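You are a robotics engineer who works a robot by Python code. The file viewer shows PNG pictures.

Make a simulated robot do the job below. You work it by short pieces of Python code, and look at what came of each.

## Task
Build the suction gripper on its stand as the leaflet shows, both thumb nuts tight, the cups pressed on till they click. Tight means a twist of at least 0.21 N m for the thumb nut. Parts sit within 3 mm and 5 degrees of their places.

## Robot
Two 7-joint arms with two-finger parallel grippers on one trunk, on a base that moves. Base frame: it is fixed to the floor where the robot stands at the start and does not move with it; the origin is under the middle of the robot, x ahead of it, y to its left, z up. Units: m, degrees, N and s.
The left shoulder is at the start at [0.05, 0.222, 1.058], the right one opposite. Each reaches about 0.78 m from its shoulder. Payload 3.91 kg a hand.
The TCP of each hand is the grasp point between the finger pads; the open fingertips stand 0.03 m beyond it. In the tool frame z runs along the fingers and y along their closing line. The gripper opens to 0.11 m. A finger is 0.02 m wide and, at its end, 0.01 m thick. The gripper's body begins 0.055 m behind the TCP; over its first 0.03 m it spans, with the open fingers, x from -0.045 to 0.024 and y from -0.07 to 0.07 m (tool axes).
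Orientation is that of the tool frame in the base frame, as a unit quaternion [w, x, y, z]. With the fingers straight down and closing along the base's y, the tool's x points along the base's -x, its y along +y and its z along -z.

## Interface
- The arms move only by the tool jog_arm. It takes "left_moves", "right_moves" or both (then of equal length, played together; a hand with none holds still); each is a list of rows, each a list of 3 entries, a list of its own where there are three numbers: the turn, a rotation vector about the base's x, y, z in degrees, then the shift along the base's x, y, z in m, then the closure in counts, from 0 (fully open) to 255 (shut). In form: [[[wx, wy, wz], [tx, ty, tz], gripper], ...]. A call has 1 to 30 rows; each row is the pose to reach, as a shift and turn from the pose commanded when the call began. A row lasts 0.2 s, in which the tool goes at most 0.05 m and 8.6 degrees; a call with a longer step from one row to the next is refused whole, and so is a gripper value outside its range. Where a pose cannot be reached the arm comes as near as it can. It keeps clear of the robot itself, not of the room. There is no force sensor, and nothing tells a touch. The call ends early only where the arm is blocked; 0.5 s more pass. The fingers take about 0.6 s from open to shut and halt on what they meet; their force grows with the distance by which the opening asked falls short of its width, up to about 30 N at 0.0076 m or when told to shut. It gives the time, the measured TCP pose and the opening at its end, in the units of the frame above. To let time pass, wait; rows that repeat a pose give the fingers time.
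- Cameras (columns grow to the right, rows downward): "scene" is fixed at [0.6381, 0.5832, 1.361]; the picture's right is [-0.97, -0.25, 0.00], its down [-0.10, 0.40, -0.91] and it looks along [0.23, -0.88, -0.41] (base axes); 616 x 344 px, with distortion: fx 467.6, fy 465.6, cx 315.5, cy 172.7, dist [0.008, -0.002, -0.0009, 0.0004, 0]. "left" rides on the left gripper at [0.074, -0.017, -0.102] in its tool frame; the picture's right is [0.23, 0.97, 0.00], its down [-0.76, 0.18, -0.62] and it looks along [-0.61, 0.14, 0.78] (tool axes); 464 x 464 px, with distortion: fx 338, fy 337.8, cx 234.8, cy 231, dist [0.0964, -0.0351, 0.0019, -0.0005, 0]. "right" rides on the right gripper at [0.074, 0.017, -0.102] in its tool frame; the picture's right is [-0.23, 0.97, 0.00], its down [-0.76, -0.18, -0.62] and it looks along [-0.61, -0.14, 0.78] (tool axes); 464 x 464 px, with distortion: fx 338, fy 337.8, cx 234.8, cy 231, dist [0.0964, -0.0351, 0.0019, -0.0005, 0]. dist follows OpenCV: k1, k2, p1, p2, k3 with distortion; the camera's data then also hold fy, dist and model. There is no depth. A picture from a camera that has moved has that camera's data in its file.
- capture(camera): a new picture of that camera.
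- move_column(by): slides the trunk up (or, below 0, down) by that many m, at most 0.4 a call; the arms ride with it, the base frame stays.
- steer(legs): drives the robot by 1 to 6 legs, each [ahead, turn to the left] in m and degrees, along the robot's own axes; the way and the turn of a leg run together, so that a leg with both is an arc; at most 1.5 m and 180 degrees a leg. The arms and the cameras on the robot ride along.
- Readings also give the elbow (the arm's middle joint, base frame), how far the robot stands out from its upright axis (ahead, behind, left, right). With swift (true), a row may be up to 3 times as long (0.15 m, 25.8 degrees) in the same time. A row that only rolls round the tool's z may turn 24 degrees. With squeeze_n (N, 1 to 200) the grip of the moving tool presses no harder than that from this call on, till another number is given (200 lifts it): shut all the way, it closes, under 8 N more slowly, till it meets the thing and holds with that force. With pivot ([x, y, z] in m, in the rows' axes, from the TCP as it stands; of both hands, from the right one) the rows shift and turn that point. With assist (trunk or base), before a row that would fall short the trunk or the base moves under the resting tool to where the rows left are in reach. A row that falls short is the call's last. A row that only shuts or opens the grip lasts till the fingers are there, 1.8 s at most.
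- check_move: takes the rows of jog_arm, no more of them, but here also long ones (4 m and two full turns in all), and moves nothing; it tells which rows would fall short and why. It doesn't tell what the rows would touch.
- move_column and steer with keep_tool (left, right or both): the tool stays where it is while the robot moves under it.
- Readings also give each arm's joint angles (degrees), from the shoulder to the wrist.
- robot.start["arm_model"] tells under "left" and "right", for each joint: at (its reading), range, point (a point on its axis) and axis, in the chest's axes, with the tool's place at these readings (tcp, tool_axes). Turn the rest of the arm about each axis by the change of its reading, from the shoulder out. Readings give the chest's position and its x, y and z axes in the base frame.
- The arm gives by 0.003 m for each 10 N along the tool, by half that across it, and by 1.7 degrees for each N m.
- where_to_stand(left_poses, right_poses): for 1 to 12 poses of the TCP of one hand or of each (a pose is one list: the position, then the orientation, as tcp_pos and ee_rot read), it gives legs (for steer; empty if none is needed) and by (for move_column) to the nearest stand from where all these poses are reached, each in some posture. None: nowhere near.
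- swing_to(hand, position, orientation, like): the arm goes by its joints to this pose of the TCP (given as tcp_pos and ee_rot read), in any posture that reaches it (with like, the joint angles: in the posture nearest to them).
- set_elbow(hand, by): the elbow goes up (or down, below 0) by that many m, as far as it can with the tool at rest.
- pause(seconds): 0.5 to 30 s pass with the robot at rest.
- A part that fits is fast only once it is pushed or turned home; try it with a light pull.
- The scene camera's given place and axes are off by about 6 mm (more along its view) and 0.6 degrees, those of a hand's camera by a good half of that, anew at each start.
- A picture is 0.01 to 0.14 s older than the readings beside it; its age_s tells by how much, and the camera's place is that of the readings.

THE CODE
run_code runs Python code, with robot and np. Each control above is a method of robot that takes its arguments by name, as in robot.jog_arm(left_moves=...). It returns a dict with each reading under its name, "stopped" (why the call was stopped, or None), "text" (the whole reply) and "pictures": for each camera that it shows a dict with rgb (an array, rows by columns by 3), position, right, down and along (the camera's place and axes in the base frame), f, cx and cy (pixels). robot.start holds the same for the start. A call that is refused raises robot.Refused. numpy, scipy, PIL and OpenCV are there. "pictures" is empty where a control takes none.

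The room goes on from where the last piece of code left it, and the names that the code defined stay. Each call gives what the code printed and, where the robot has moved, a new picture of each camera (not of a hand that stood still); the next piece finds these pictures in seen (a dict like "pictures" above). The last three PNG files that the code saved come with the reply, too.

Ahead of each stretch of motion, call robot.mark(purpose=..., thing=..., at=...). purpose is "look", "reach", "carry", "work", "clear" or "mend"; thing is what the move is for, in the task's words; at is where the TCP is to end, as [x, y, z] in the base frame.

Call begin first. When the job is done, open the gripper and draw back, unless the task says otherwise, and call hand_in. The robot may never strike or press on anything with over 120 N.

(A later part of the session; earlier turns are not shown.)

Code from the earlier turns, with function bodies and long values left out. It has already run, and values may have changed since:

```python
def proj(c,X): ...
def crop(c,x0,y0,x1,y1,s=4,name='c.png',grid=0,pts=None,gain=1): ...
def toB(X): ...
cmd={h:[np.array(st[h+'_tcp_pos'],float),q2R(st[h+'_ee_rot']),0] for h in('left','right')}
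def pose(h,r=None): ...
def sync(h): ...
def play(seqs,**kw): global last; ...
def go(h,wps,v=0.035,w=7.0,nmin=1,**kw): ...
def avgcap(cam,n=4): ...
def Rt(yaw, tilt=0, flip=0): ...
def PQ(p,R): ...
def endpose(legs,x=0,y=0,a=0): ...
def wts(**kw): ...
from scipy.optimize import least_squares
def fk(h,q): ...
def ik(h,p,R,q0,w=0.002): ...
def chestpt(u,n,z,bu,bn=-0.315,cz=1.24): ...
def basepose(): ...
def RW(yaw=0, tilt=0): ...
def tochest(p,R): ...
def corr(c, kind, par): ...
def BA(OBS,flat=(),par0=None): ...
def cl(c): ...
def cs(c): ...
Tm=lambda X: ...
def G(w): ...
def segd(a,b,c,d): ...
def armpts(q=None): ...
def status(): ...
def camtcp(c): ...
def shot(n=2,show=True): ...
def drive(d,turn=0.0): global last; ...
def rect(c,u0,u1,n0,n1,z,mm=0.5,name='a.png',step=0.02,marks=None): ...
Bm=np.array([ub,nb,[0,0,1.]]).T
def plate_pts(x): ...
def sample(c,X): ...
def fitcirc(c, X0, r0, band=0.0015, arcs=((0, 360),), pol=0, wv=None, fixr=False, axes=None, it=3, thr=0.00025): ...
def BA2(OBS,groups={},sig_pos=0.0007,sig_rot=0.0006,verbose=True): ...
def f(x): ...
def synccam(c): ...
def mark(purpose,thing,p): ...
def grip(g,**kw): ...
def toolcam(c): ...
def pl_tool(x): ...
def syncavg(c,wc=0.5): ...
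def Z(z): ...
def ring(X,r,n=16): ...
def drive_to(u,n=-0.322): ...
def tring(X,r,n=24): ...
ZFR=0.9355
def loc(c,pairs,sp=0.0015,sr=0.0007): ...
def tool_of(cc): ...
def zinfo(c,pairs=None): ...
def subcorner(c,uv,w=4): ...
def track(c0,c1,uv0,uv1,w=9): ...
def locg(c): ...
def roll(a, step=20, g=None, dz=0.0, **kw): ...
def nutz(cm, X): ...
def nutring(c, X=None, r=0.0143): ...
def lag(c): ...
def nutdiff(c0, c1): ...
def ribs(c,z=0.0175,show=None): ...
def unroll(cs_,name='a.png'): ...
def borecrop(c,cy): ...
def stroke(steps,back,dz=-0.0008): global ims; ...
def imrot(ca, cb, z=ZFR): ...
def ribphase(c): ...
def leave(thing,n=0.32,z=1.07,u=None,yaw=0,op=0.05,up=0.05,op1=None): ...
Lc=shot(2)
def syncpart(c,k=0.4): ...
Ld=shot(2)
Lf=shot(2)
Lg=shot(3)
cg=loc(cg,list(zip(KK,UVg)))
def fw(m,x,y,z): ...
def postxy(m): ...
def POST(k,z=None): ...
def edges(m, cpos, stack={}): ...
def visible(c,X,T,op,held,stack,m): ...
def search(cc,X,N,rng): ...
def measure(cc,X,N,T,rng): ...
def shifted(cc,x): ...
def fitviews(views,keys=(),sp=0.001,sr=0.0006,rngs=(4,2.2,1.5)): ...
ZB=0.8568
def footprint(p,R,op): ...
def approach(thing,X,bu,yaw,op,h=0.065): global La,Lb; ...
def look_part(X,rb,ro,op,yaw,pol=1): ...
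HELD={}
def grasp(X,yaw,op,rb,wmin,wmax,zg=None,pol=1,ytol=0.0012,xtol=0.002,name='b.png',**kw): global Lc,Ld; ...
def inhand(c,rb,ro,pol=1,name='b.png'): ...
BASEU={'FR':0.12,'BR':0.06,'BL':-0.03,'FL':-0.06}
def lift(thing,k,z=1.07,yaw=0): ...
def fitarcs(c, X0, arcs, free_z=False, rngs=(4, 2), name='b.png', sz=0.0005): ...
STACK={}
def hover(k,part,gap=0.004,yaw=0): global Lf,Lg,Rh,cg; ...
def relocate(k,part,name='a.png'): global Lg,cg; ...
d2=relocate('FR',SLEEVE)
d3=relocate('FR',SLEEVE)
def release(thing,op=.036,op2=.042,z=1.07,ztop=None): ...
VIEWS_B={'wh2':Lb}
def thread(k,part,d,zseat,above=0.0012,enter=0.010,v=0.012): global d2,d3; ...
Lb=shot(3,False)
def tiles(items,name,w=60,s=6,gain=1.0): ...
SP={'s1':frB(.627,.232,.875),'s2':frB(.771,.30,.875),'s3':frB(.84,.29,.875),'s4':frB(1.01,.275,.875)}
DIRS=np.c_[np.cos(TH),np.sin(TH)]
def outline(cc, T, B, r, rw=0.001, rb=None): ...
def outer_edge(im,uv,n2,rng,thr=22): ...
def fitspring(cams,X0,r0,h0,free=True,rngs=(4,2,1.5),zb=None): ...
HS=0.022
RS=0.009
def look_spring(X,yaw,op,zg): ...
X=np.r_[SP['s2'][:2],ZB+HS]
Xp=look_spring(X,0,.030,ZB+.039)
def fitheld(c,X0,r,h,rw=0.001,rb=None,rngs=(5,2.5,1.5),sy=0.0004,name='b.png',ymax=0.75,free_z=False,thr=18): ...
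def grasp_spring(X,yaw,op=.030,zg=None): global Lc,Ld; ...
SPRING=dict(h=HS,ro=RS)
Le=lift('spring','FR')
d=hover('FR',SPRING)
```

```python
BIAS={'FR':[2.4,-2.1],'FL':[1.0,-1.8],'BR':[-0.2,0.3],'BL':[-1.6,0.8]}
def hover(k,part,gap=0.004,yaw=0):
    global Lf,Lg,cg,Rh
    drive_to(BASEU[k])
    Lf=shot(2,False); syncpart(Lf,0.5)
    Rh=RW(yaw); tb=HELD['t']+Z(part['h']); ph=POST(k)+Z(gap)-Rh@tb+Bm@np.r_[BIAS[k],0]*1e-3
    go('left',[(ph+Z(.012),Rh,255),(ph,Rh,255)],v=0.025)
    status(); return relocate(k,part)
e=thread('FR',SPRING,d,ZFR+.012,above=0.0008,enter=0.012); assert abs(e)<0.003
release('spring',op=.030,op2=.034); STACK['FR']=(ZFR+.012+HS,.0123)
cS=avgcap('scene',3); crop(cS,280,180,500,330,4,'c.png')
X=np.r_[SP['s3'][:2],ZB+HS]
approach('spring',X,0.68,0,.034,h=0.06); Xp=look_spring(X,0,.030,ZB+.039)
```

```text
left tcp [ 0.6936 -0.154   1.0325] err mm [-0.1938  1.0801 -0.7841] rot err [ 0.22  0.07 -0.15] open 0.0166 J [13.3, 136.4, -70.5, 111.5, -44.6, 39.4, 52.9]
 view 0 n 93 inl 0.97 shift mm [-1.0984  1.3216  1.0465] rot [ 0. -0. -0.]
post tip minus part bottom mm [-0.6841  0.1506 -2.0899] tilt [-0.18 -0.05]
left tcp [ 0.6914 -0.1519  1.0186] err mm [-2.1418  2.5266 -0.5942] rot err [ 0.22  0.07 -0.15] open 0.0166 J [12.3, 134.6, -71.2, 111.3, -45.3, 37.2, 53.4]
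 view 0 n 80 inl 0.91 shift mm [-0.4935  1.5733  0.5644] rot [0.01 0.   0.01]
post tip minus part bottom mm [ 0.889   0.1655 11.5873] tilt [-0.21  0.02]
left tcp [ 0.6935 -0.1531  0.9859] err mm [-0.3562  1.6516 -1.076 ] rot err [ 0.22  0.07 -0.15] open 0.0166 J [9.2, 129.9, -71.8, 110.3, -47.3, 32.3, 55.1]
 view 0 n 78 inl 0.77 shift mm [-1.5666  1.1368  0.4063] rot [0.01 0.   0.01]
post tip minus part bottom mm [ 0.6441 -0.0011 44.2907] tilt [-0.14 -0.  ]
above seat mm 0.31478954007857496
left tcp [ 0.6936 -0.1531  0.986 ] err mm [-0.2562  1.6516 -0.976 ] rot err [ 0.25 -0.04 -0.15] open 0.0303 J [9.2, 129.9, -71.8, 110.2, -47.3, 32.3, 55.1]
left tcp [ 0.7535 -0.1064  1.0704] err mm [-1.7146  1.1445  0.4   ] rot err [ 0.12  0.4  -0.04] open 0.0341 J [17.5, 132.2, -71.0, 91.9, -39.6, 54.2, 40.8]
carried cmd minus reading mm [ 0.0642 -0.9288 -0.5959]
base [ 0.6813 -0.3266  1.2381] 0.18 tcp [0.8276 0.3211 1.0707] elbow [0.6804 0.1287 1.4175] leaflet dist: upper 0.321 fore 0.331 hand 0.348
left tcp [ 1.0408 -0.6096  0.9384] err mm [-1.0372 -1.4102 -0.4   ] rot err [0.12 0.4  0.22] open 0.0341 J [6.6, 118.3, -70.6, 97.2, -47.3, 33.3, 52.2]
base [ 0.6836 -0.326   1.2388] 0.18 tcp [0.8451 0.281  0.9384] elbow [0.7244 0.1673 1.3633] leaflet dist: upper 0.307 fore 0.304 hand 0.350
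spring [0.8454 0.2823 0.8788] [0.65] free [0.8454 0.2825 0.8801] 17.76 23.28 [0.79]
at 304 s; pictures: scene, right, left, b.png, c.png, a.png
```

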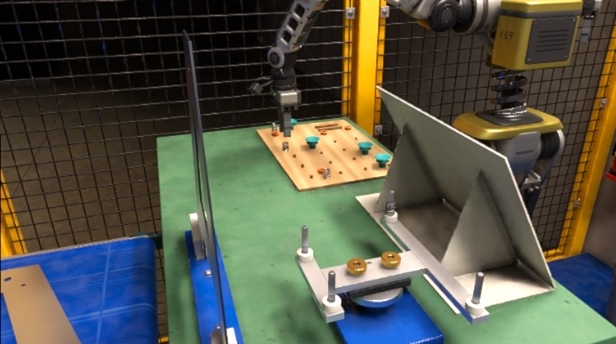

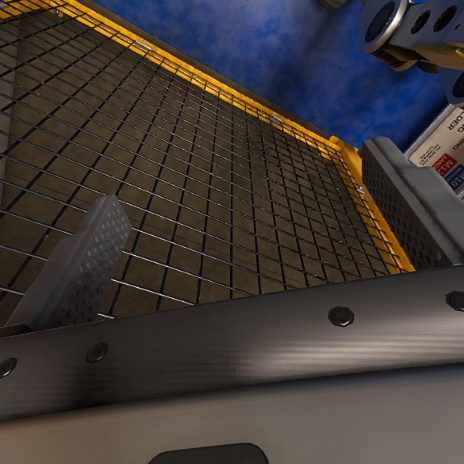

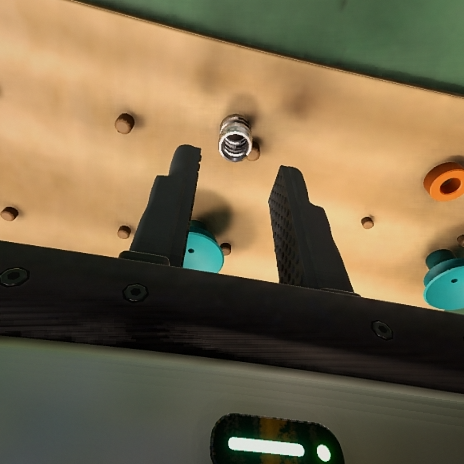

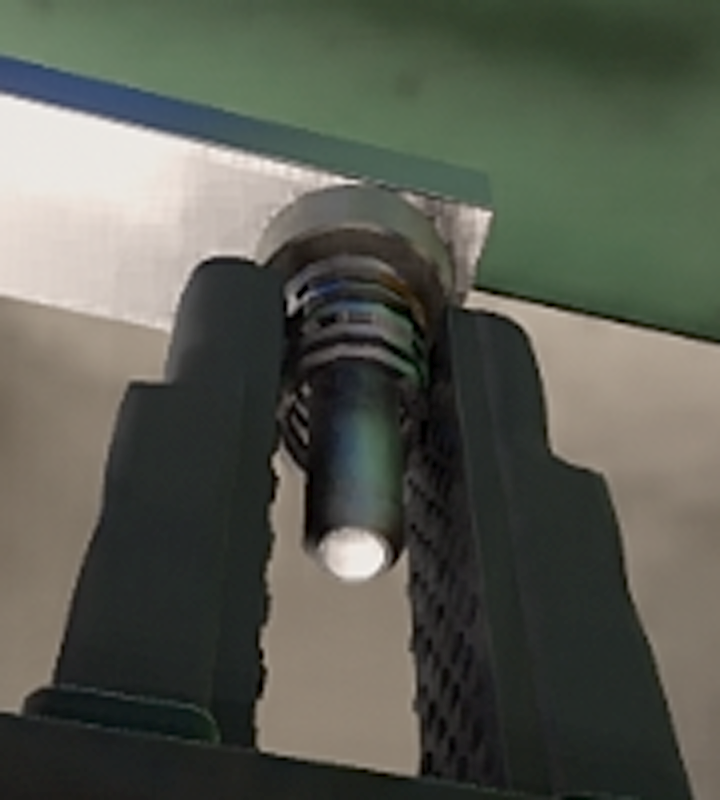

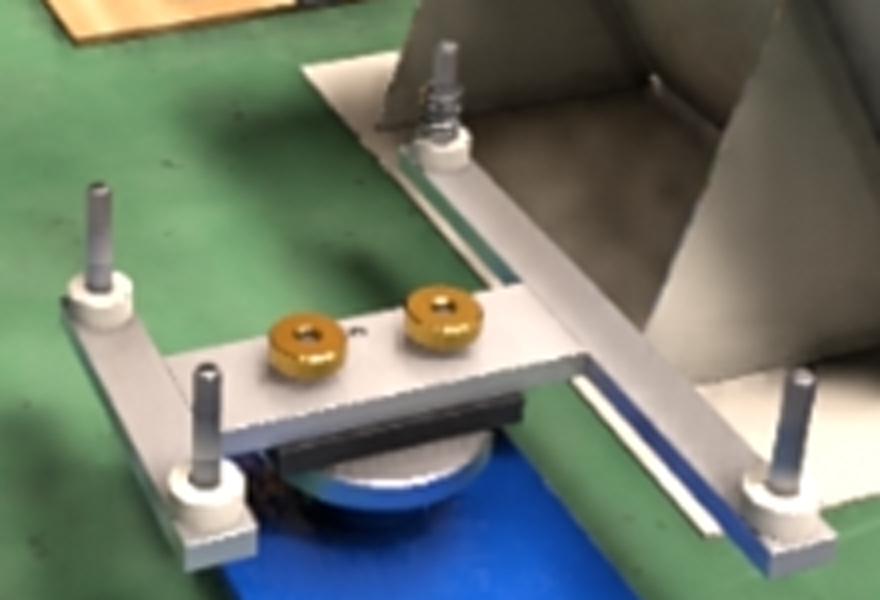

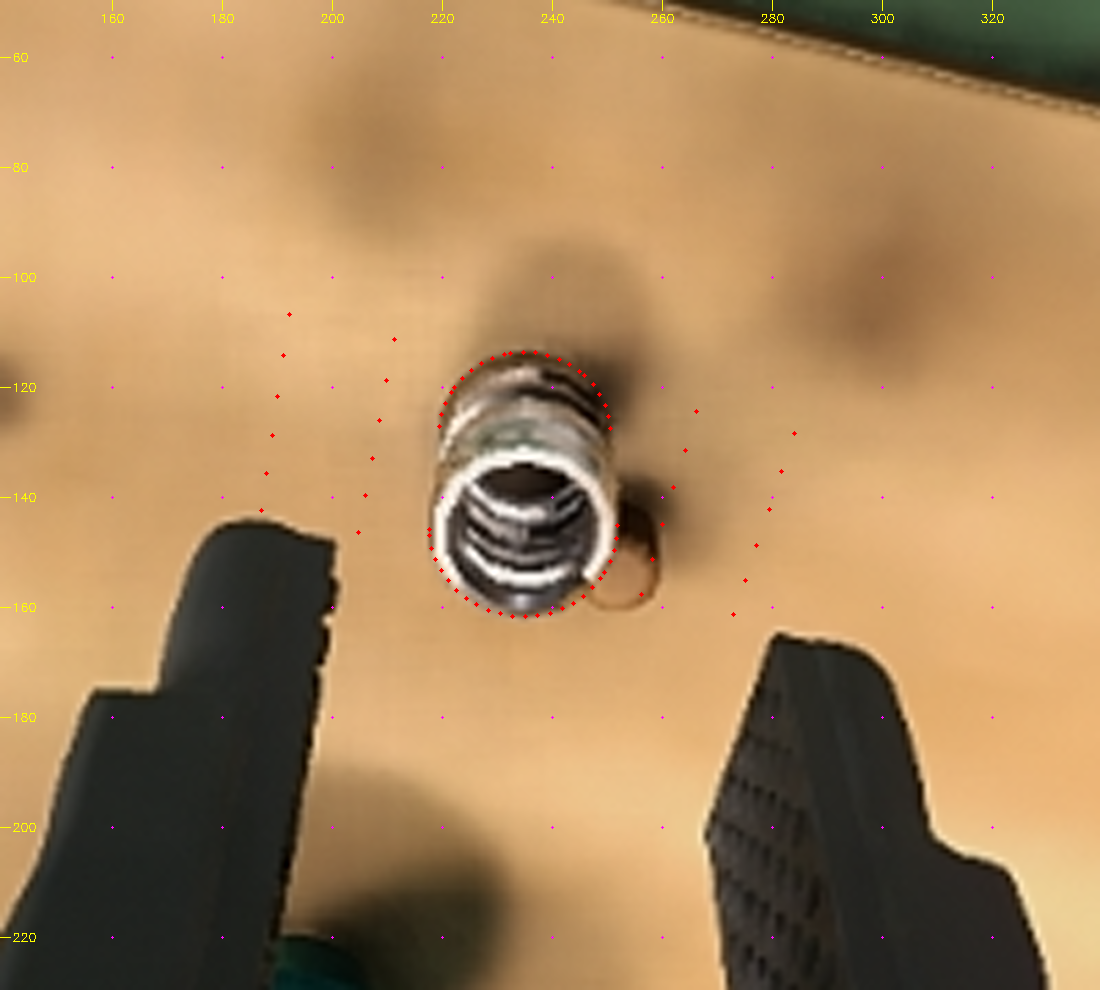

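```python
VIEWS_B['s3']=Lb; HS=0.0225; SPRING['h']=HS; Xp[2]=ZB+HS
grasp_spring(Xp,0,zg=ZB+.0405); Le=lift('spring','BR'); HELD['t']=fitheld(Le,[HELD['x'],.0003,HELD['z']],RS,HS); VIEWS_B['s3up']=Le
d=hover('BR',SPRING)
```

```text
left tcp [ 1.0425 -0.6092  0.8983] err mm [ 1.2121 -0.8837  1.    ] rot err [ 0.15  0.29 -0.26] open 0.0303 J [3.7, 111.9, -70.2, 93.5, -49.7, 29.7, 53.2]
in hand [-2.1031  0.4544 18.4244] good 17 of 27
left tcp [ 1.0423 -0.6097  0.8982] err mm [ 1.0121 -1.3837  0.9   ] rot err [ 0.11  0.03 -0.26] open 0.0166 J [3.7, 112.0, -70.2, 93.9, -49.8, 29.3, 53.3]
left tcp [ 1.1324 -0.5332  1.0694] err mm [ 0.0645 -0.832  -0.6   ] rot err [ 0.15  0.29 -0.26] open 0.0166 J [16.0, 119.7, -67.9, 65.8, -38.8, 65.6, 31.2]
base [ 0.6835 -0.3256  1.237 ] 0.18 tcp [0.8319 0.3996 1.0694] elbow [0.703  0.1643 1.3654] leaflet dist: upper 0.299 fore 0.313 hand 0.394
in hand [-0.0635  0.4202 18.5632] good 25 of 33
carried cmd minus reading mm [1.7777 0.216  2.0591]
base [ 0.0526 -0.3253  1.2378] -0.27 tcp [0.2052 0.3975 1.0685] elbow [0.076  0.1645 1.3662] leaflet dist: upper 0.231 fore 0.231 hand 0.232
left tcp [0.8069 0.0025 1.0374] err mm [-1.0403  0.9926  0.2313] rot err [ 0.11  0.03 -0.15] open 0.0166 J [14.3, 111.2, -66.9, 54.8, -39.5, 66.6, 28.3]
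base [ 0.0525 -0.3256  1.2373] -0.27 tcp [0.2056 0.4238 1.0374] elbow [0.0902 0.1806 1.327 ] leaflet dist: upper 0.201 fore 0.204 hand 0.259
 view 0 n 112 inl 0.88 shift mm [-0.7564 -0.0299 -0.8756] rot [ 0.   -0.    0.01]
post tip minus part bottom mm [ 2.3668 -0.6984 -3.3977] tilt [ 0.   -0.03]
at 312 s; pictures: scene, right, left, b.png, a.png
```

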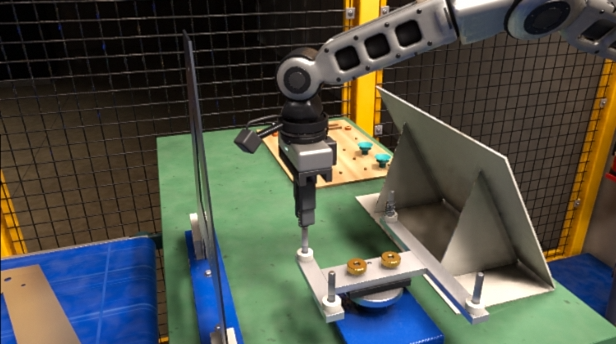

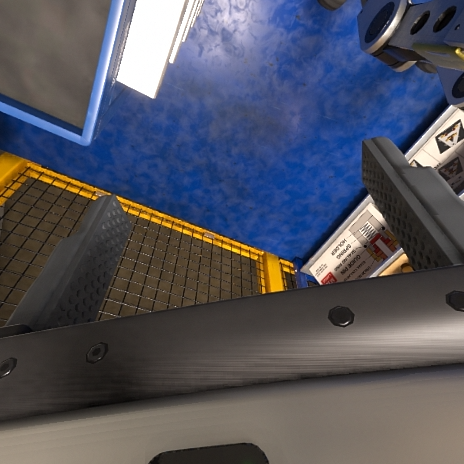

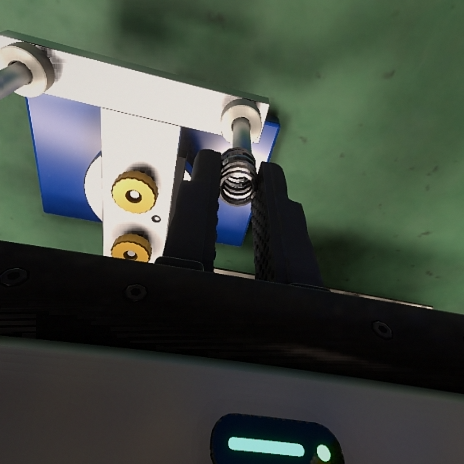

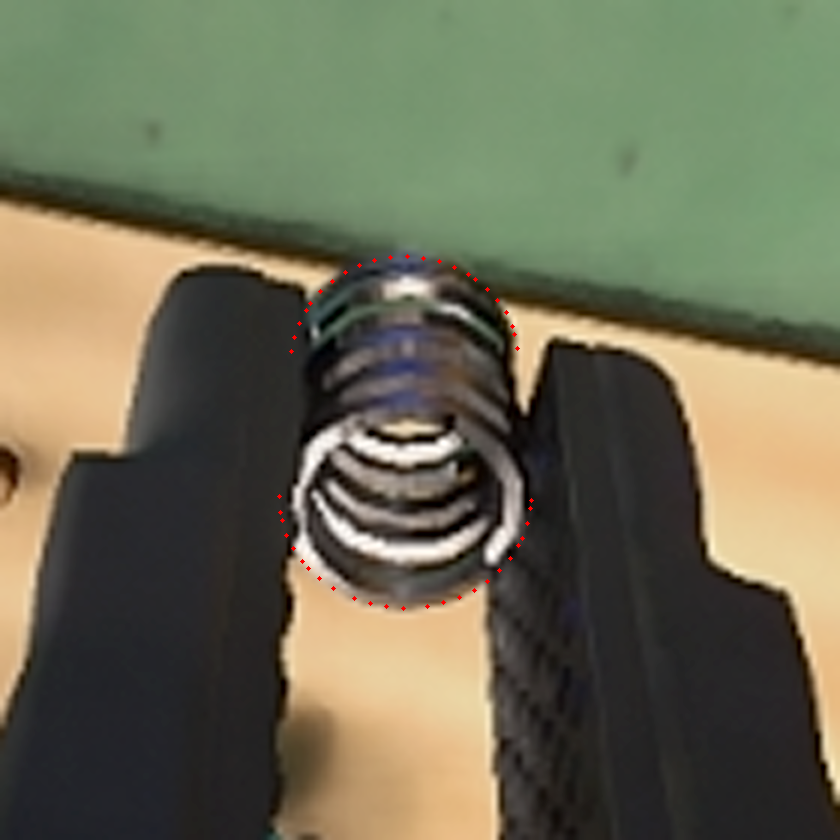

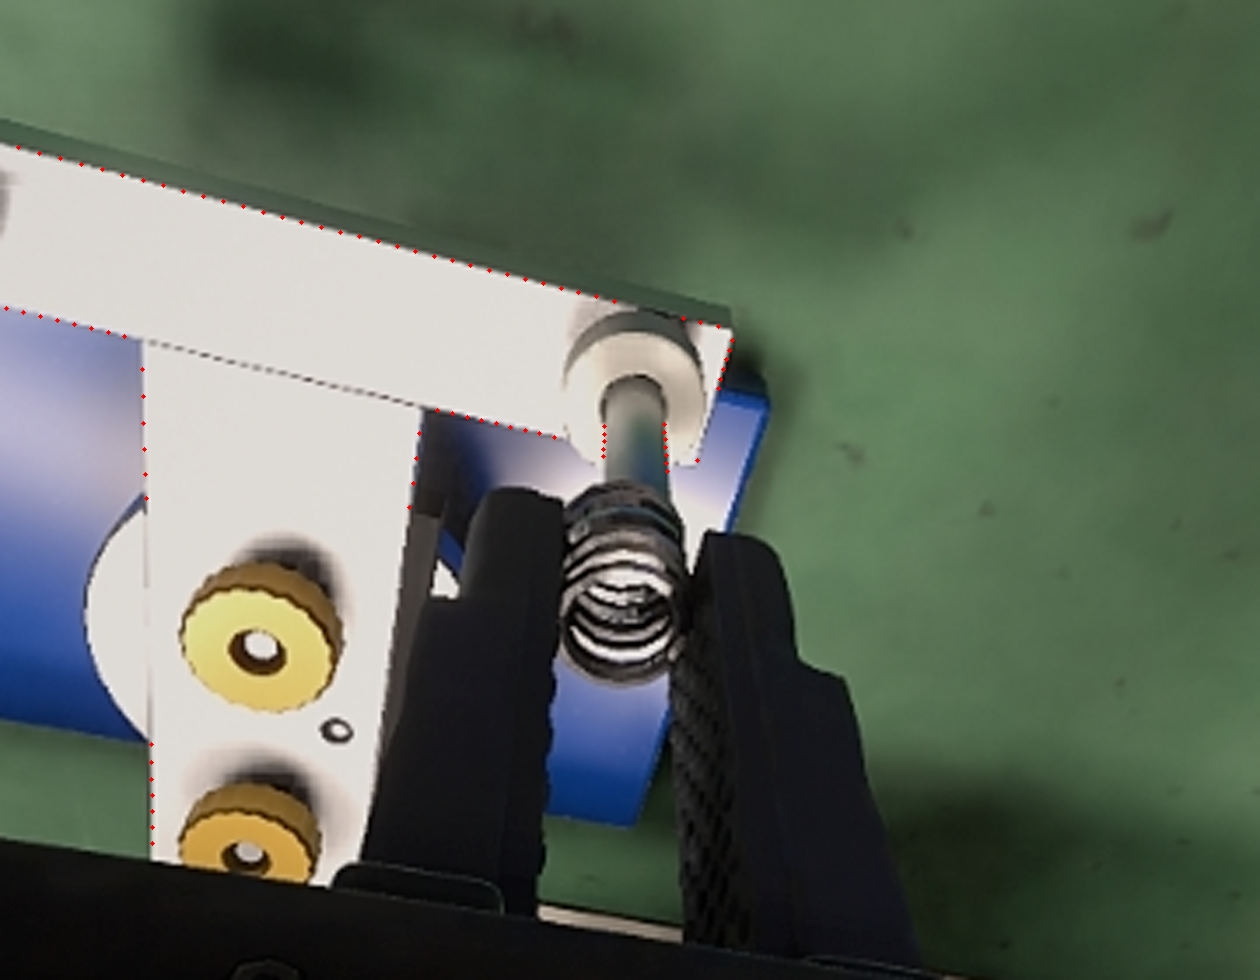

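```python
def thread(k,part,d,zseat,above=0.0012,enter=0.010,v=0.012,tol=0.0016):
    global d2,d3
    if np.hypot(*d[:2])>tol:
        go('left',[(cmd['left'][0]+np.r_[d[:2],min(0,d[2]+.003)],Rh,255)],v=0.01); d=relocate(k,part,None)
    assert np.hypot(*d[:2])<tol+1e-4
    p0=cmd['left'][0]+np.r_[d[:2],0]
    go('left',[(p0+Z(min(0,d[2]+.0015)),Rh,255),(p0+Z(d[2]-enter),Rh,255)],v=0.005)
    d2=relocate(k,part,None); crop(Lg,170,105,310,245,5,'b.png',gain=1.2)
    if 'arcs' in part:
        t2=fitarcs(Lg,HELD['t'],part['arcs'][:2],name=None); assert np.linalg.norm(t2-HELD['t'])<0.0012,'slipped'
    assert d2[2]>enter-0.003 and np.hypot(*d2[:2])<0.0016
    p1=cmd['left'][0]+np.r_[0.6*d2[:2],0]+Z(-(POST(k)[2]-zseat-d2[2])+above)
    go('left',[(p1,Rh,255)],v=v)
    d3=relocate(k,part,None); crop(Lg,150,85,330,285,4,'b.png',gain=1.4); print('above seat mm',(POST(k)[2]-zseat-d3[2])*1e3)
    return POST(k)[2]-zseat-d3[2]
e=thread('BR',SPRING,d,ZFR+.012,above=0.0008,enter=0.012,tol=.003); assert abs(e)<0.003
release('spring',op=.030,op2=.034); STACK['BR']=(ZFR+.012+HS,.0123)
cS=avgcap('scene',3); crop(cS,280,180,500,330,4,'c.png')
X=np.r_[SP['s1'][:2],ZB+HS]
approach('spring',X,0.52,-60,.034,h=0.06); Xp=look_spring(X,-60,.030,ZB+.039)
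```

```text
left tcp [0.8071 0.0002 1.0208] err mm [-1.5642  1.0517 -0.971 ] rot err [ 0.11  0.03 -0.15] open 0.0166 J [14.0, 109.8, -67.4, 55.2, -39.6, 64.8, 28.8]
 view 0 n 89 inl 0.93 shift mm [-1.3343 -0.4163 -0.4077] rot [0.   0.   0.01]
post tip minus part bottom mm [ 0.2376  0.6581 11.8092] tilt [-0.1  0. ]
left tcp [ 0.8073 -0.0013  0.9897] err mm [-1.7722 -0.5474 -0.0747] rot err [ 0.08  0.14 -0.15] open 0.0166 J [13.8, 106.0, -68.9, 53.5, -39.4, 62.0, 28.2]
 view 0 n 80 inl 0.81 shift mm [-0.1427 -0.3925  0.1912] rot [0.   0.   0.01]
post tip minus part bottom mm [ 0.6187  0.0386 43.1103] tilt [-0.05 -0.14]
above seat mm 1.495255893727676
left tcp [ 0.8077 -0.0018  0.9899] err mm [-1.3722 -1.0474  0.1253] rot err [ 0.08  0.14 -0.15] open 0.0308 J [13.7, 106.0, -68.6, 53.5, -39.6, 62.1, 28.3]
left tcp [ 0.7174 -0.0533  1.0698] err mm [-1.257  -0.9879 -0.2   ] rot err [ 0.18 -0.19 -0.04] open 0.0334 J [15.9, 132.9, -71.0, 92.5, -38.1, 52.8, 40.1]
carried cmd minus reading mm [ 0.7071 -0.4194 -0.3876]
base [ 0.5206 -0.325   1.2373] 0.53 tcp [0.6605 0.3221 1.0702] elbow [0.5216 0.128  1.4207] leaflet dist: upper 0.263 fore 0.243 hand 0.215
left tcp [ 0.8803 -0.4539  0.9397] err mm [-1.3521  0.3124  0.4   ] rot err [ 0.17 -0.28  0.01] open 0.0334 J [20.8, 124.8, -86.0, 113.0, -64.3, 26.8, 3.5]
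base [ 0.5175 -0.3248  1.237 ] 0.53 tcp [0.6267 0.2331 0.9397] elbow [0.5099 0.1531 1.3811] leaflet dist: upper 0.238 fore 0.121 hand 0.129
spring [0.6266 0.2347 0.8793] [0.6] free [0.6261 0.2344 0.8776] 18.13 20.83 [0.71]
at 321 s; pictures: scene, right, left, b.png, c.png, a.png
```

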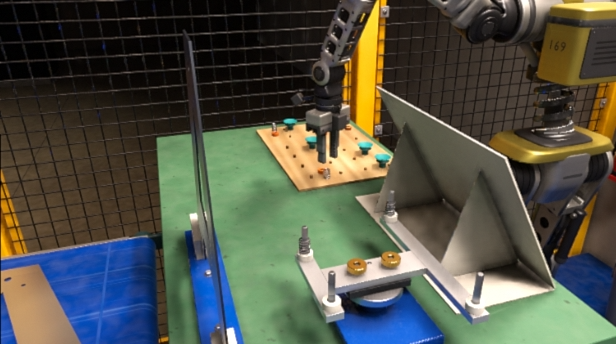

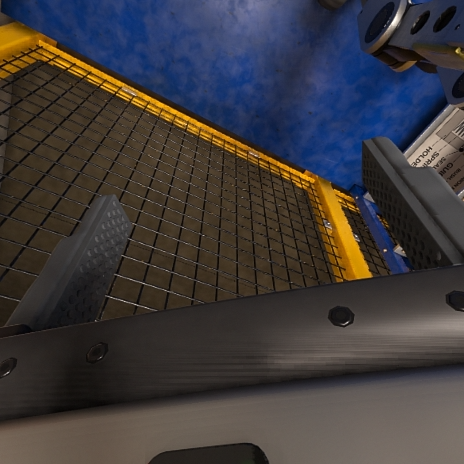

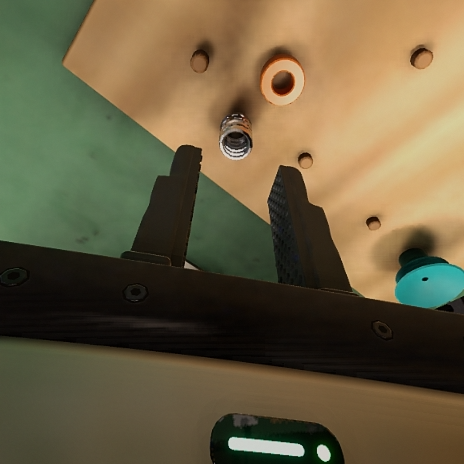

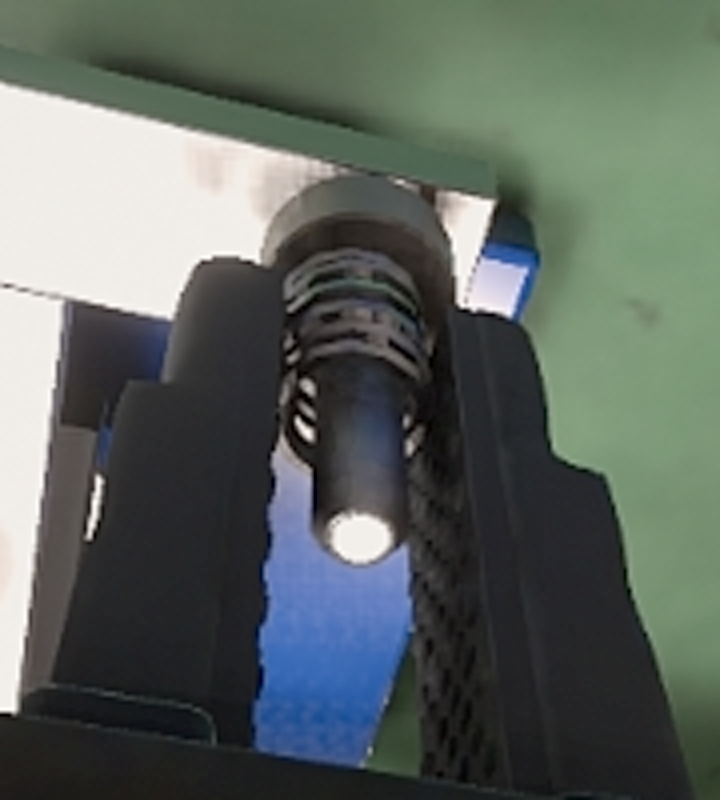

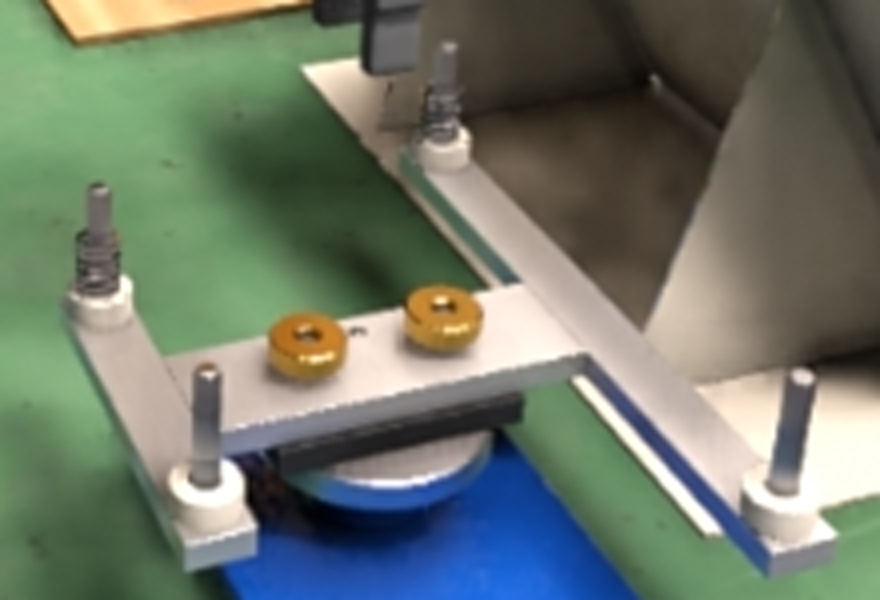

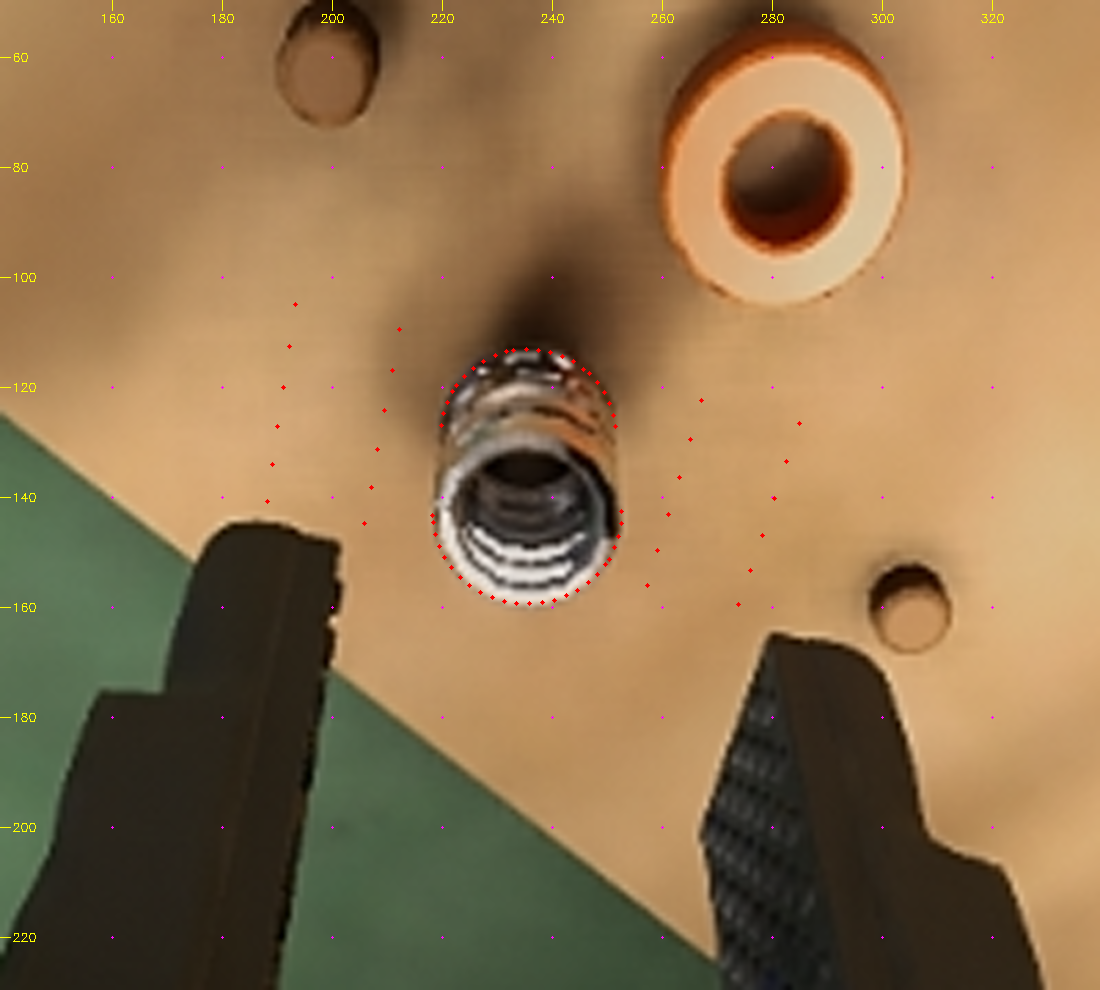

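```python
VIEWS_B['s1']=Lb
grasp_spring(Xp,-60); status(); Le=lift('spring','BL'); HELD['t']=fitheld(Le,[HELD['x'],.0003,HELD['z']],RS,HS); VIEWS_B['s1up']=Le
d=hover('BL',SPRING)
```

```text
left tcp [ 0.8807 -0.4529  0.8948] err mm [-1.3857  0.2277 -1.    ] rot err [ 0.17 -0.28 -0.1 ] open 0.0309 J [17.1, 117.2, -86.9, 108.9, -67.8, 21.4, 7.1]
in hand [ 0.9316 -0.0866 16.1156] good 23 of 32
left tcp [ 0.8807 -0.4529  0.8948] err mm [-1.3857  0.2277 -1.    ] rot err [ 0.17 -0.28 -0.1 ] open 0.017 J [17.1, 117.2, -86.9, 108.9, -67.8, 21.4, 7.1]
base [ 0.5175 -0.3246  1.237 ] 0.53 tcp [0.6261 0.234  0.8948] elbow [0.5292 0.1715 1.3504] leaflet dist: upper 0.217 fore 0.109 hand 0.133
left tcp [ 1.0246 -0.3701  1.0692] err mm [-0.3674  0.0524 -0.8   ] rot err [ 0.03 -0.11 -0.15] open 0.017 J [18.6, 122.2, -73.9, 68.6, -36.5, 63.1, 27.8]
base [ 0.5187 -0.3245  1.2379] 0.53 tcp [0.6364 0.3997 1.0692] elbow [0.5241 0.1599 1.3746] leaflet dist: upper 0.234 fore 0.242 hand 0.267
in hand [ 0.9719  0.4054 15.8775] good 23 of 33
carried cmd minus reading mm [ 0.3501  1.5368 -0.6737]
base [-0.029  -0.3256  1.2375] -0.51 tcp [0.1028 0.3955 1.07  ] elbow [-0.0152  0.1583  1.3745] leaflet dist: upper 0.256 fore 0.238 hand 0.228
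left tcp [0.7418 0.1015 1.0351] err mm [-0.0893  0.0746  0.617 ] rot err [ 0.08  0.14 -0.37] open 0.017 J [20.4, 114.2, -78.3, 57.8, -35.2, 63.6, 23.0]
base [-0.0281 -0.326   1.2382] -0.5 tcp [0.0871 0.4242 1.0351] elbow [-0.0062  0.1755  1.3373] leaflet dist: upper 0.230 fore 0.220 hand 0.257
 view 0 n 123 inl 0.94 shift mm [ 0.2997 -0.7332 -0.7486] rot [-0.   -0.01 -0.01]
post tip minus part bottom mm [ 0.838  -0.9721 -3.3465] tilt [ 0.12 -0.03]
at 331 s; pictures: scene, right, left, b.png, a.png
```

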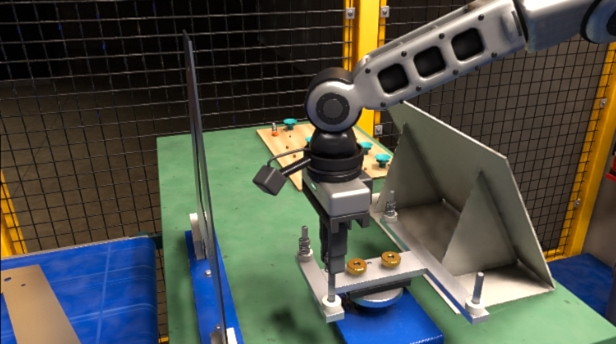

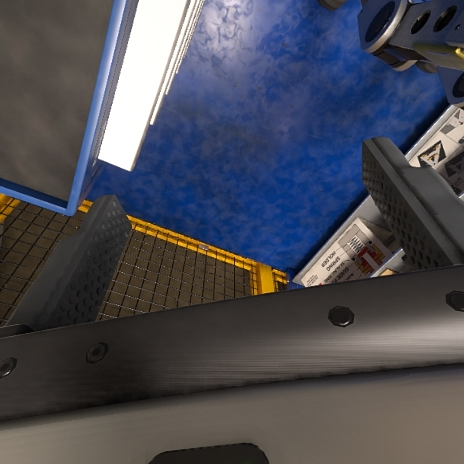

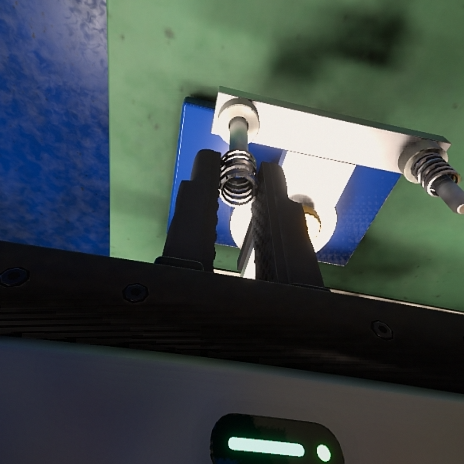

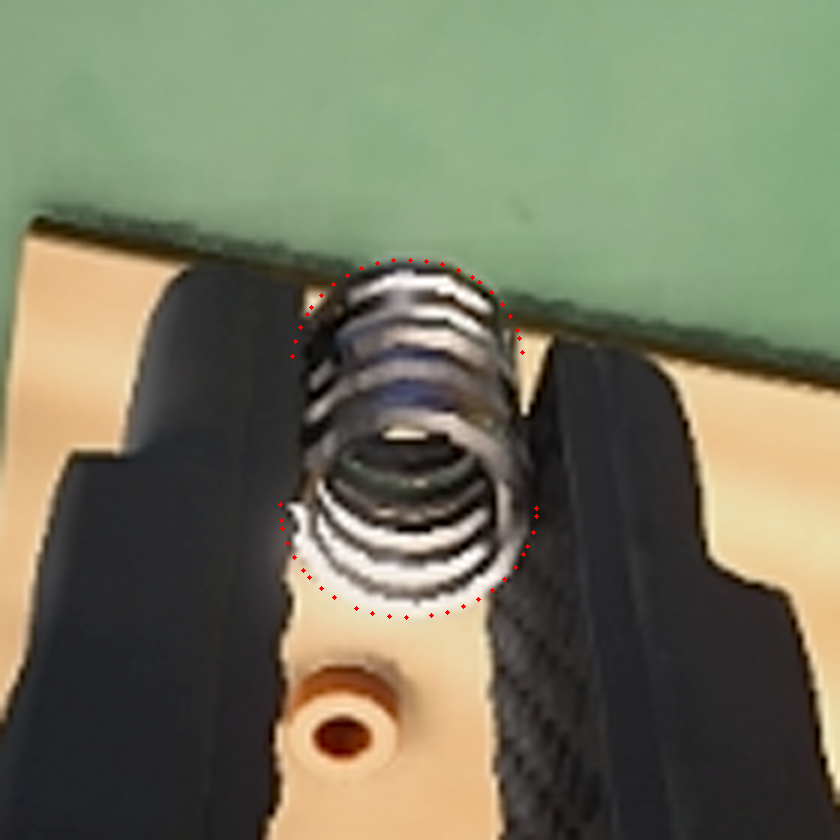

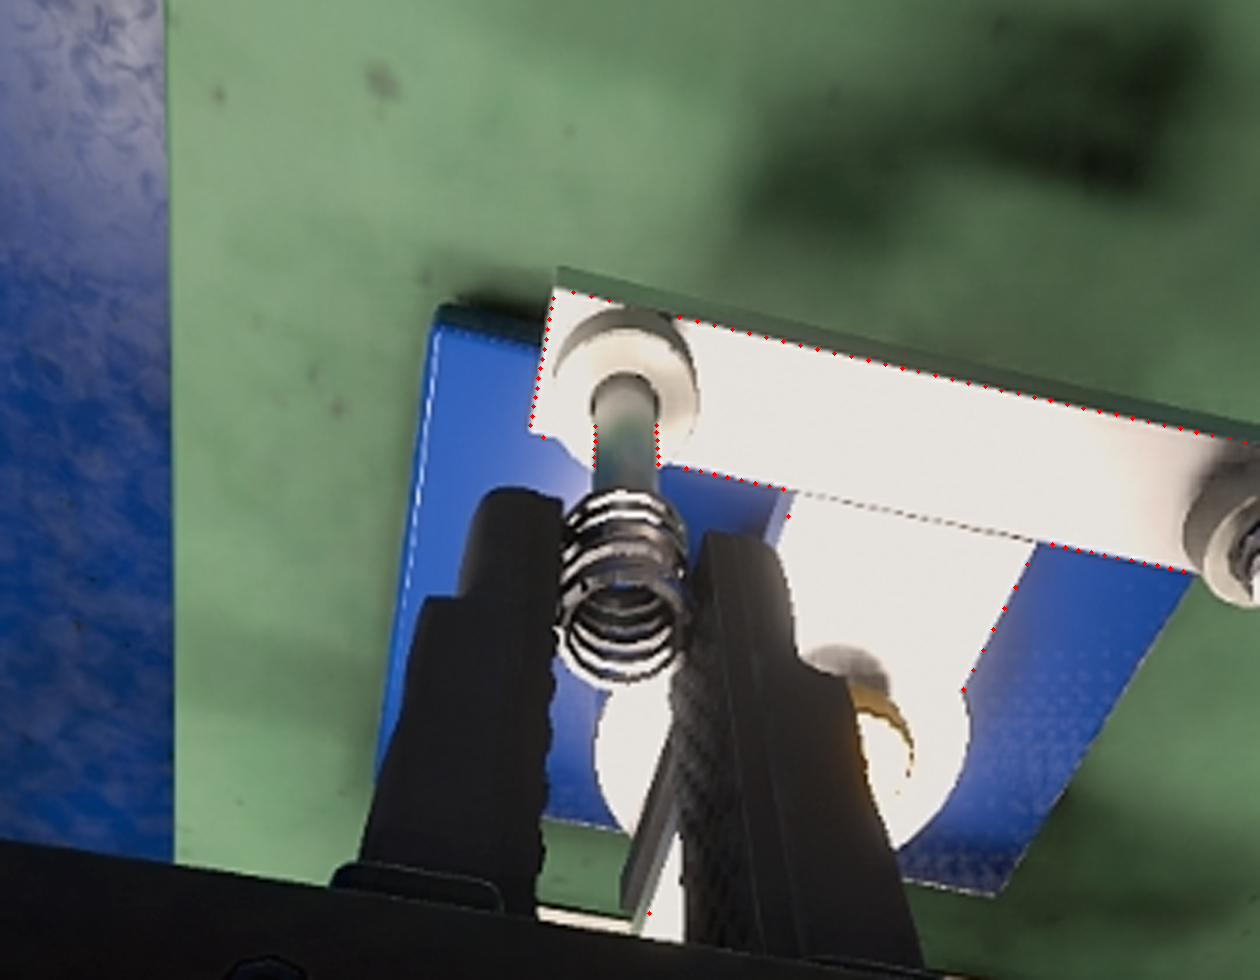

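```python
e=thread('BL',SPRING,d,ZFR+.012,above=0.0008,enter=0.012,tol=.003); assert abs(e)<0.003
release('spring',op=.030,op2=.034); STACK['BL']=(ZFR+.012+HS,.0123)
cS=avgcap('scene',3); crop(cS,280,180,500,330,4,'c.png')
X=np.r_[SP['s4'][:2],ZB+HS]
approach('spring',X,0.72,0,.034,h=0.06); Xp=look_spring(X,0,.030,ZB+.039)
```

```text
left tcp [0.7417 0.0998 1.0208] err mm [ 0.1588 -0.3901  1.6635] rot err [ 0.08  0.14 -0.37] open 0.017 J [20.5, 112.8, -79.4, 58.0, -35.0, 61.8, 23.1]
 view 0 n 91 inl 0.88 shift mm [-0.1629 -0.2975 -0.8142] rot [-0.   -0.   -0.01]
post tip minus part bottom mm [-0.0948  0.1218 11.1897] tilt [0.1  0.02]
left tcp [0.7413 0.101  0.9866] err mm [-0.2707  0.7222  0.0793] rot err [ 0.08  0.14 -0.37] open 0.017 J [21.0, 109.1, -82.1, 56.7, -34.1, 58.6, 22.5]
 view 0 n 80 inl 0.9 shift mm [ 0.8847 -0.1701 -0.5428] rot [-0.01 -0.   -0.01]
post tip minus part bottom mm [ 0.4673  0.3114 43.7757] tilt [ 0.01 -0.12]
above seat mm 0.8298012358934903
left tcp [0.7413 0.101  0.9868] err mm [-0.2707  0.7222  0.2793] rot err [ 0.    0.   -0.15] open 0.031 J [20.9, 109.1, -82.1, 56.8, -34.0, 58.5, 22.8]
left tcp [0.6737 0.015  1.0712] err mm [-0.4116  0.0112  1.2   ] rot err [ 0.46 -0.34 -0.04] open 0.0341 J [14.9, 133.4, -71.6, 92.5, -36.7, 52.0, 39.1]
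carried cmd minus reading mm [ 0.4497 -0.2891 -0.39  ]
base [ 0.722  -0.3284  1.2377] 0.17 tcp [0.864  0.3192 1.0699] elbow [0.7277 0.1234 1.4233] leaflet dist: upper 0.352 fore 0.363 hand 0.380
left tcp [ 1.1287 -0.7563  0.9394] err mm [-0.1922  0.5141  0.1   ] rot err [0.47 0.02 0.22] open 0.0341 J [-24.4, 112.2, -27.4, 83.3, -52.9, 45.0, 66.9]
base [ 0.7208 -0.3287  1.2389] 0.17 tcp [1.0159 0.2734 0.9394] elbow [0.8284 0.1728 1.3263] leaflet dist: upper 0.352 fore 0.377 hand 0.510
spring [1.0162 0.2711 0.8793] [0.79] free [1.0162 0.271  0.879 ] 17.85 22.22 [0.81]
at 342 s; pictures: scene, right, left, b.png, c.png, a.png
```

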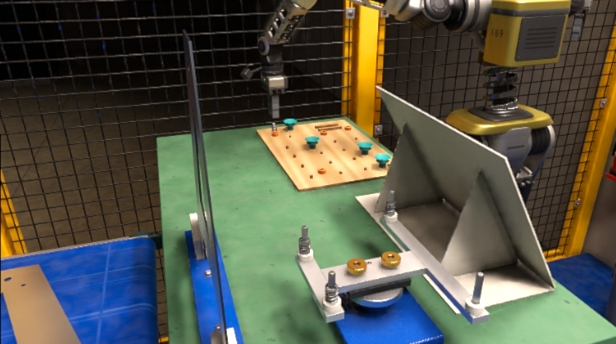

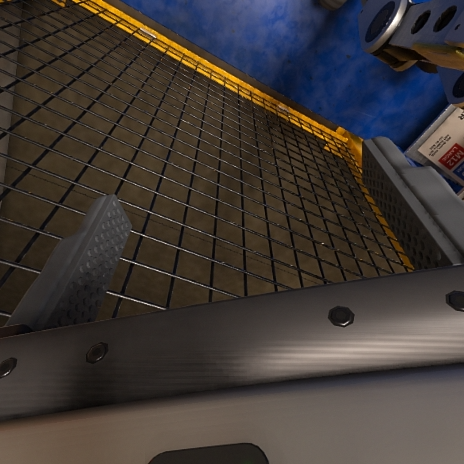

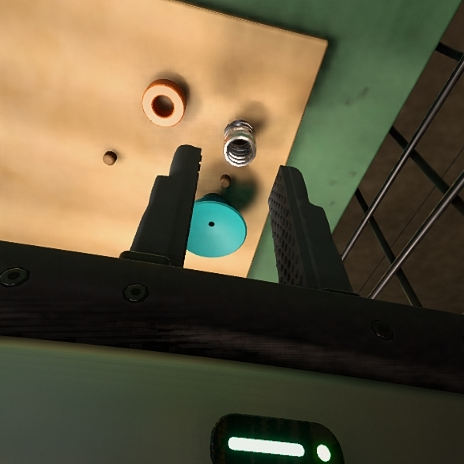

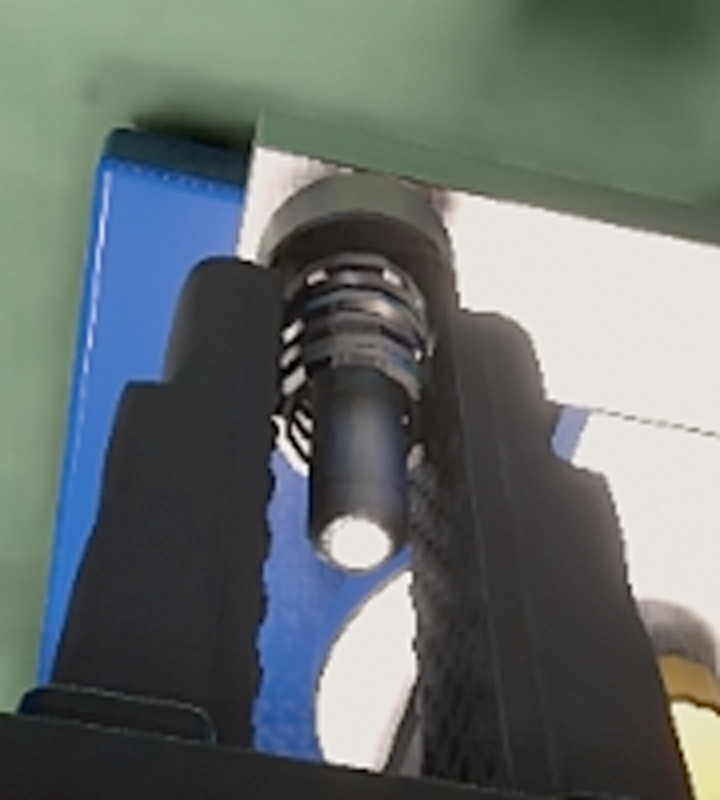

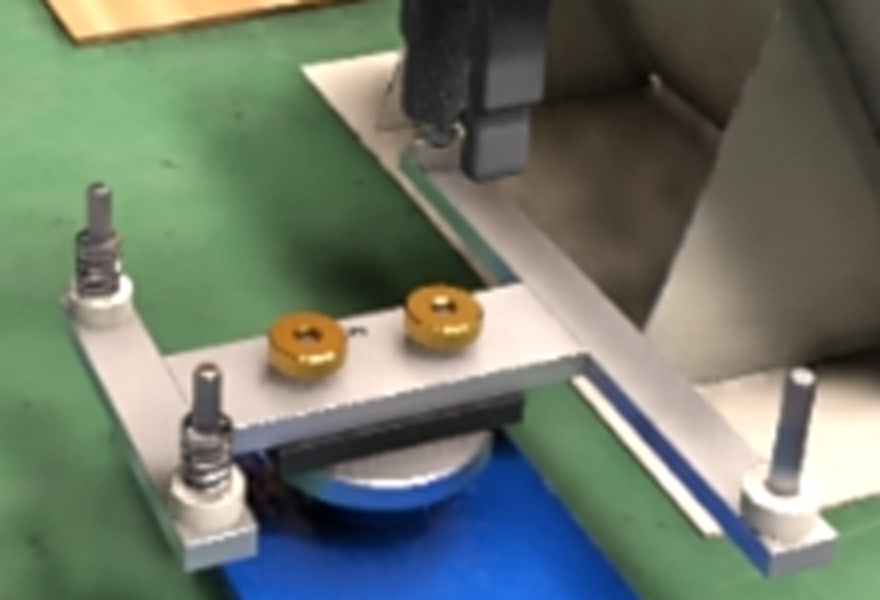

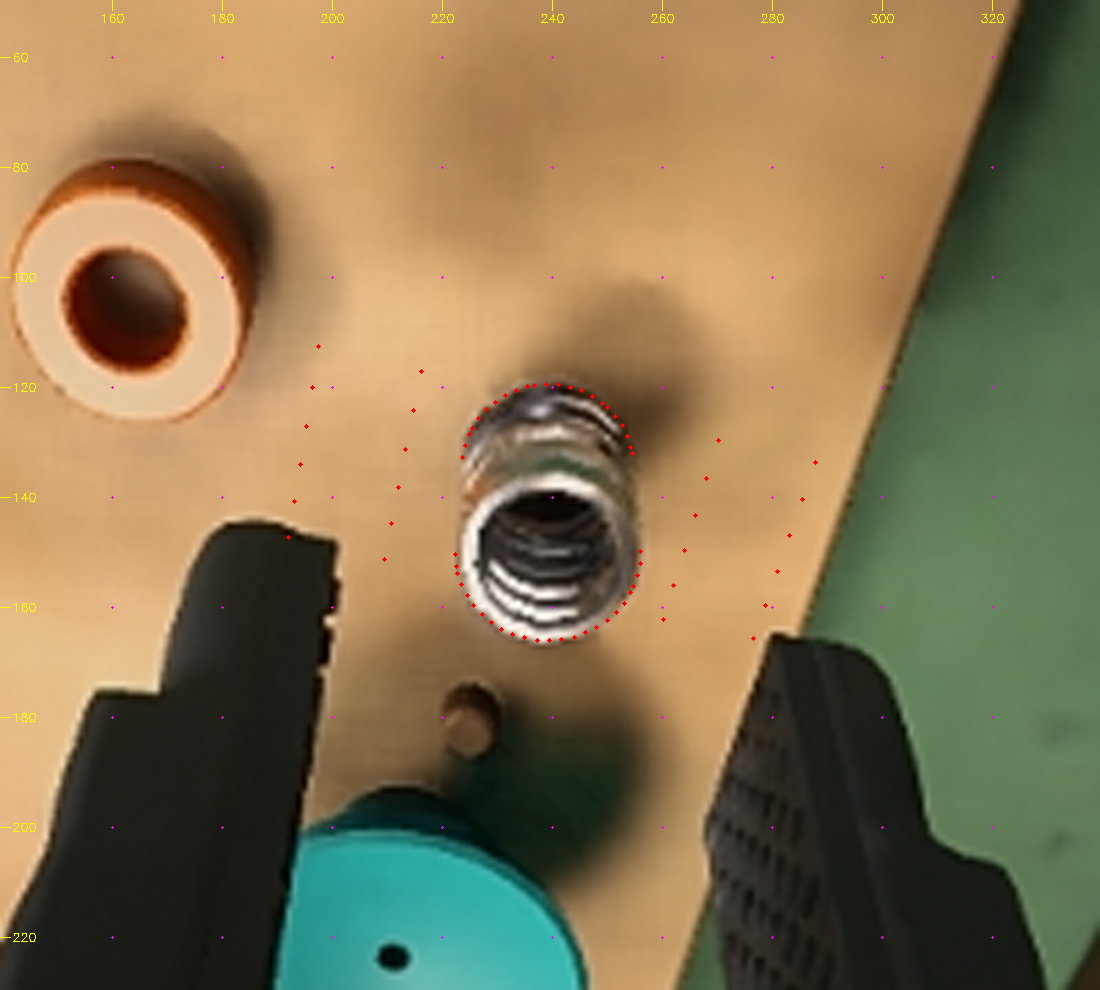

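```python
VIEWS_B['s4']=Lb
grasp_spring(Xp,0); status(); Le=lift('spring','FL'); HELD['t']=fitheld(Le,[HELD['x'],.0003,HELD['z']],RS,HS); VIEWS_B['s4up']=Le
d=hover('FL',SPRING)
```

```text
left tcp [ 1.1264 -0.7577  0.8962] err mm [-0.732   0.6934  0.4   ] rot err [-0.   -0.    0.22] open 0.031 J [-36.3, 106.6, -16.6, 80.0, -57.5, 42.6, 68.6]
in hand [-1.1626  2.5681 17.9031] good 26 of 41
left tcp [ 1.1262 -0.7609  0.8974] err mm [-1.224   0.0253  1.5968] rot err [0.   0.   0.11] open 0.0168 J [-37.2, 106.8, -15.6, 80.1, -57.7, 42.6, 69.2]
base [ 0.7208 -0.3287  1.2389] 0.17 tcp [1.0184 0.2687 0.8974] elbow [0.8336 0.1804 1.2917] leaflet dist: upper 0.343 fore 0.363 hand 0.510
left tcp [ 1.0239 -0.5705  1.0721] err mm [-1.8756  0.1716  2.1   ] rot err [0.   0.   0.11] open 0.0168 J [22.0, 141.3, -82.6, 102.7, -37.0, 47.7, 33.3]
base [ 0.721  -0.3286  1.2389] 0.17 tcp [0.8032 0.2885 1.0721] elbow [0.6898 0.095  1.4438] leaflet dist: upper 0.353 fore 0.330 hand 0.312
in hand [ 1.1935  0.6192 17.8414] good 25 of 34
carried cmd minus reading mm [ 1.732  -1.7702 -0.9867]
base [-0.0529 -0.3305  1.2387] 0.17 tcp [0.0275 0.2875 1.0715] elbow [-0.0838  0.0931  1.4437] leaflet dist: upper 0.312 fore 0.204 hand 0.139
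left tcp [0.5556 0.0542 1.0369] err mm [-0.2858 -0.0523  0.453 ] rot err [0.   0.   0.11] open 0.0168 J [19.5, 142.3, -85.3, 114.0, -39.6, 36.5, 37.6]
base [-0.053  -0.3306  1.2387] 0.17 tcp [0.0238 0.2428 1.0369] elbow [-0.0772  0.0893  1.4498] leaflet dist: upper 0.313 fore 0.156 hand 0.106
 view 0 n 118 inl 0.97 shift mm [0.3988 1.0023 1.8373] rot [-0.01 -0.01 -0.  ]
post tip minus part bottom mm [-1.5213 -0.2459 -5.7387] tilt [ 0.08 -0.02]
at 352 s; pictures: scene, right, left, b.png, a.png
```

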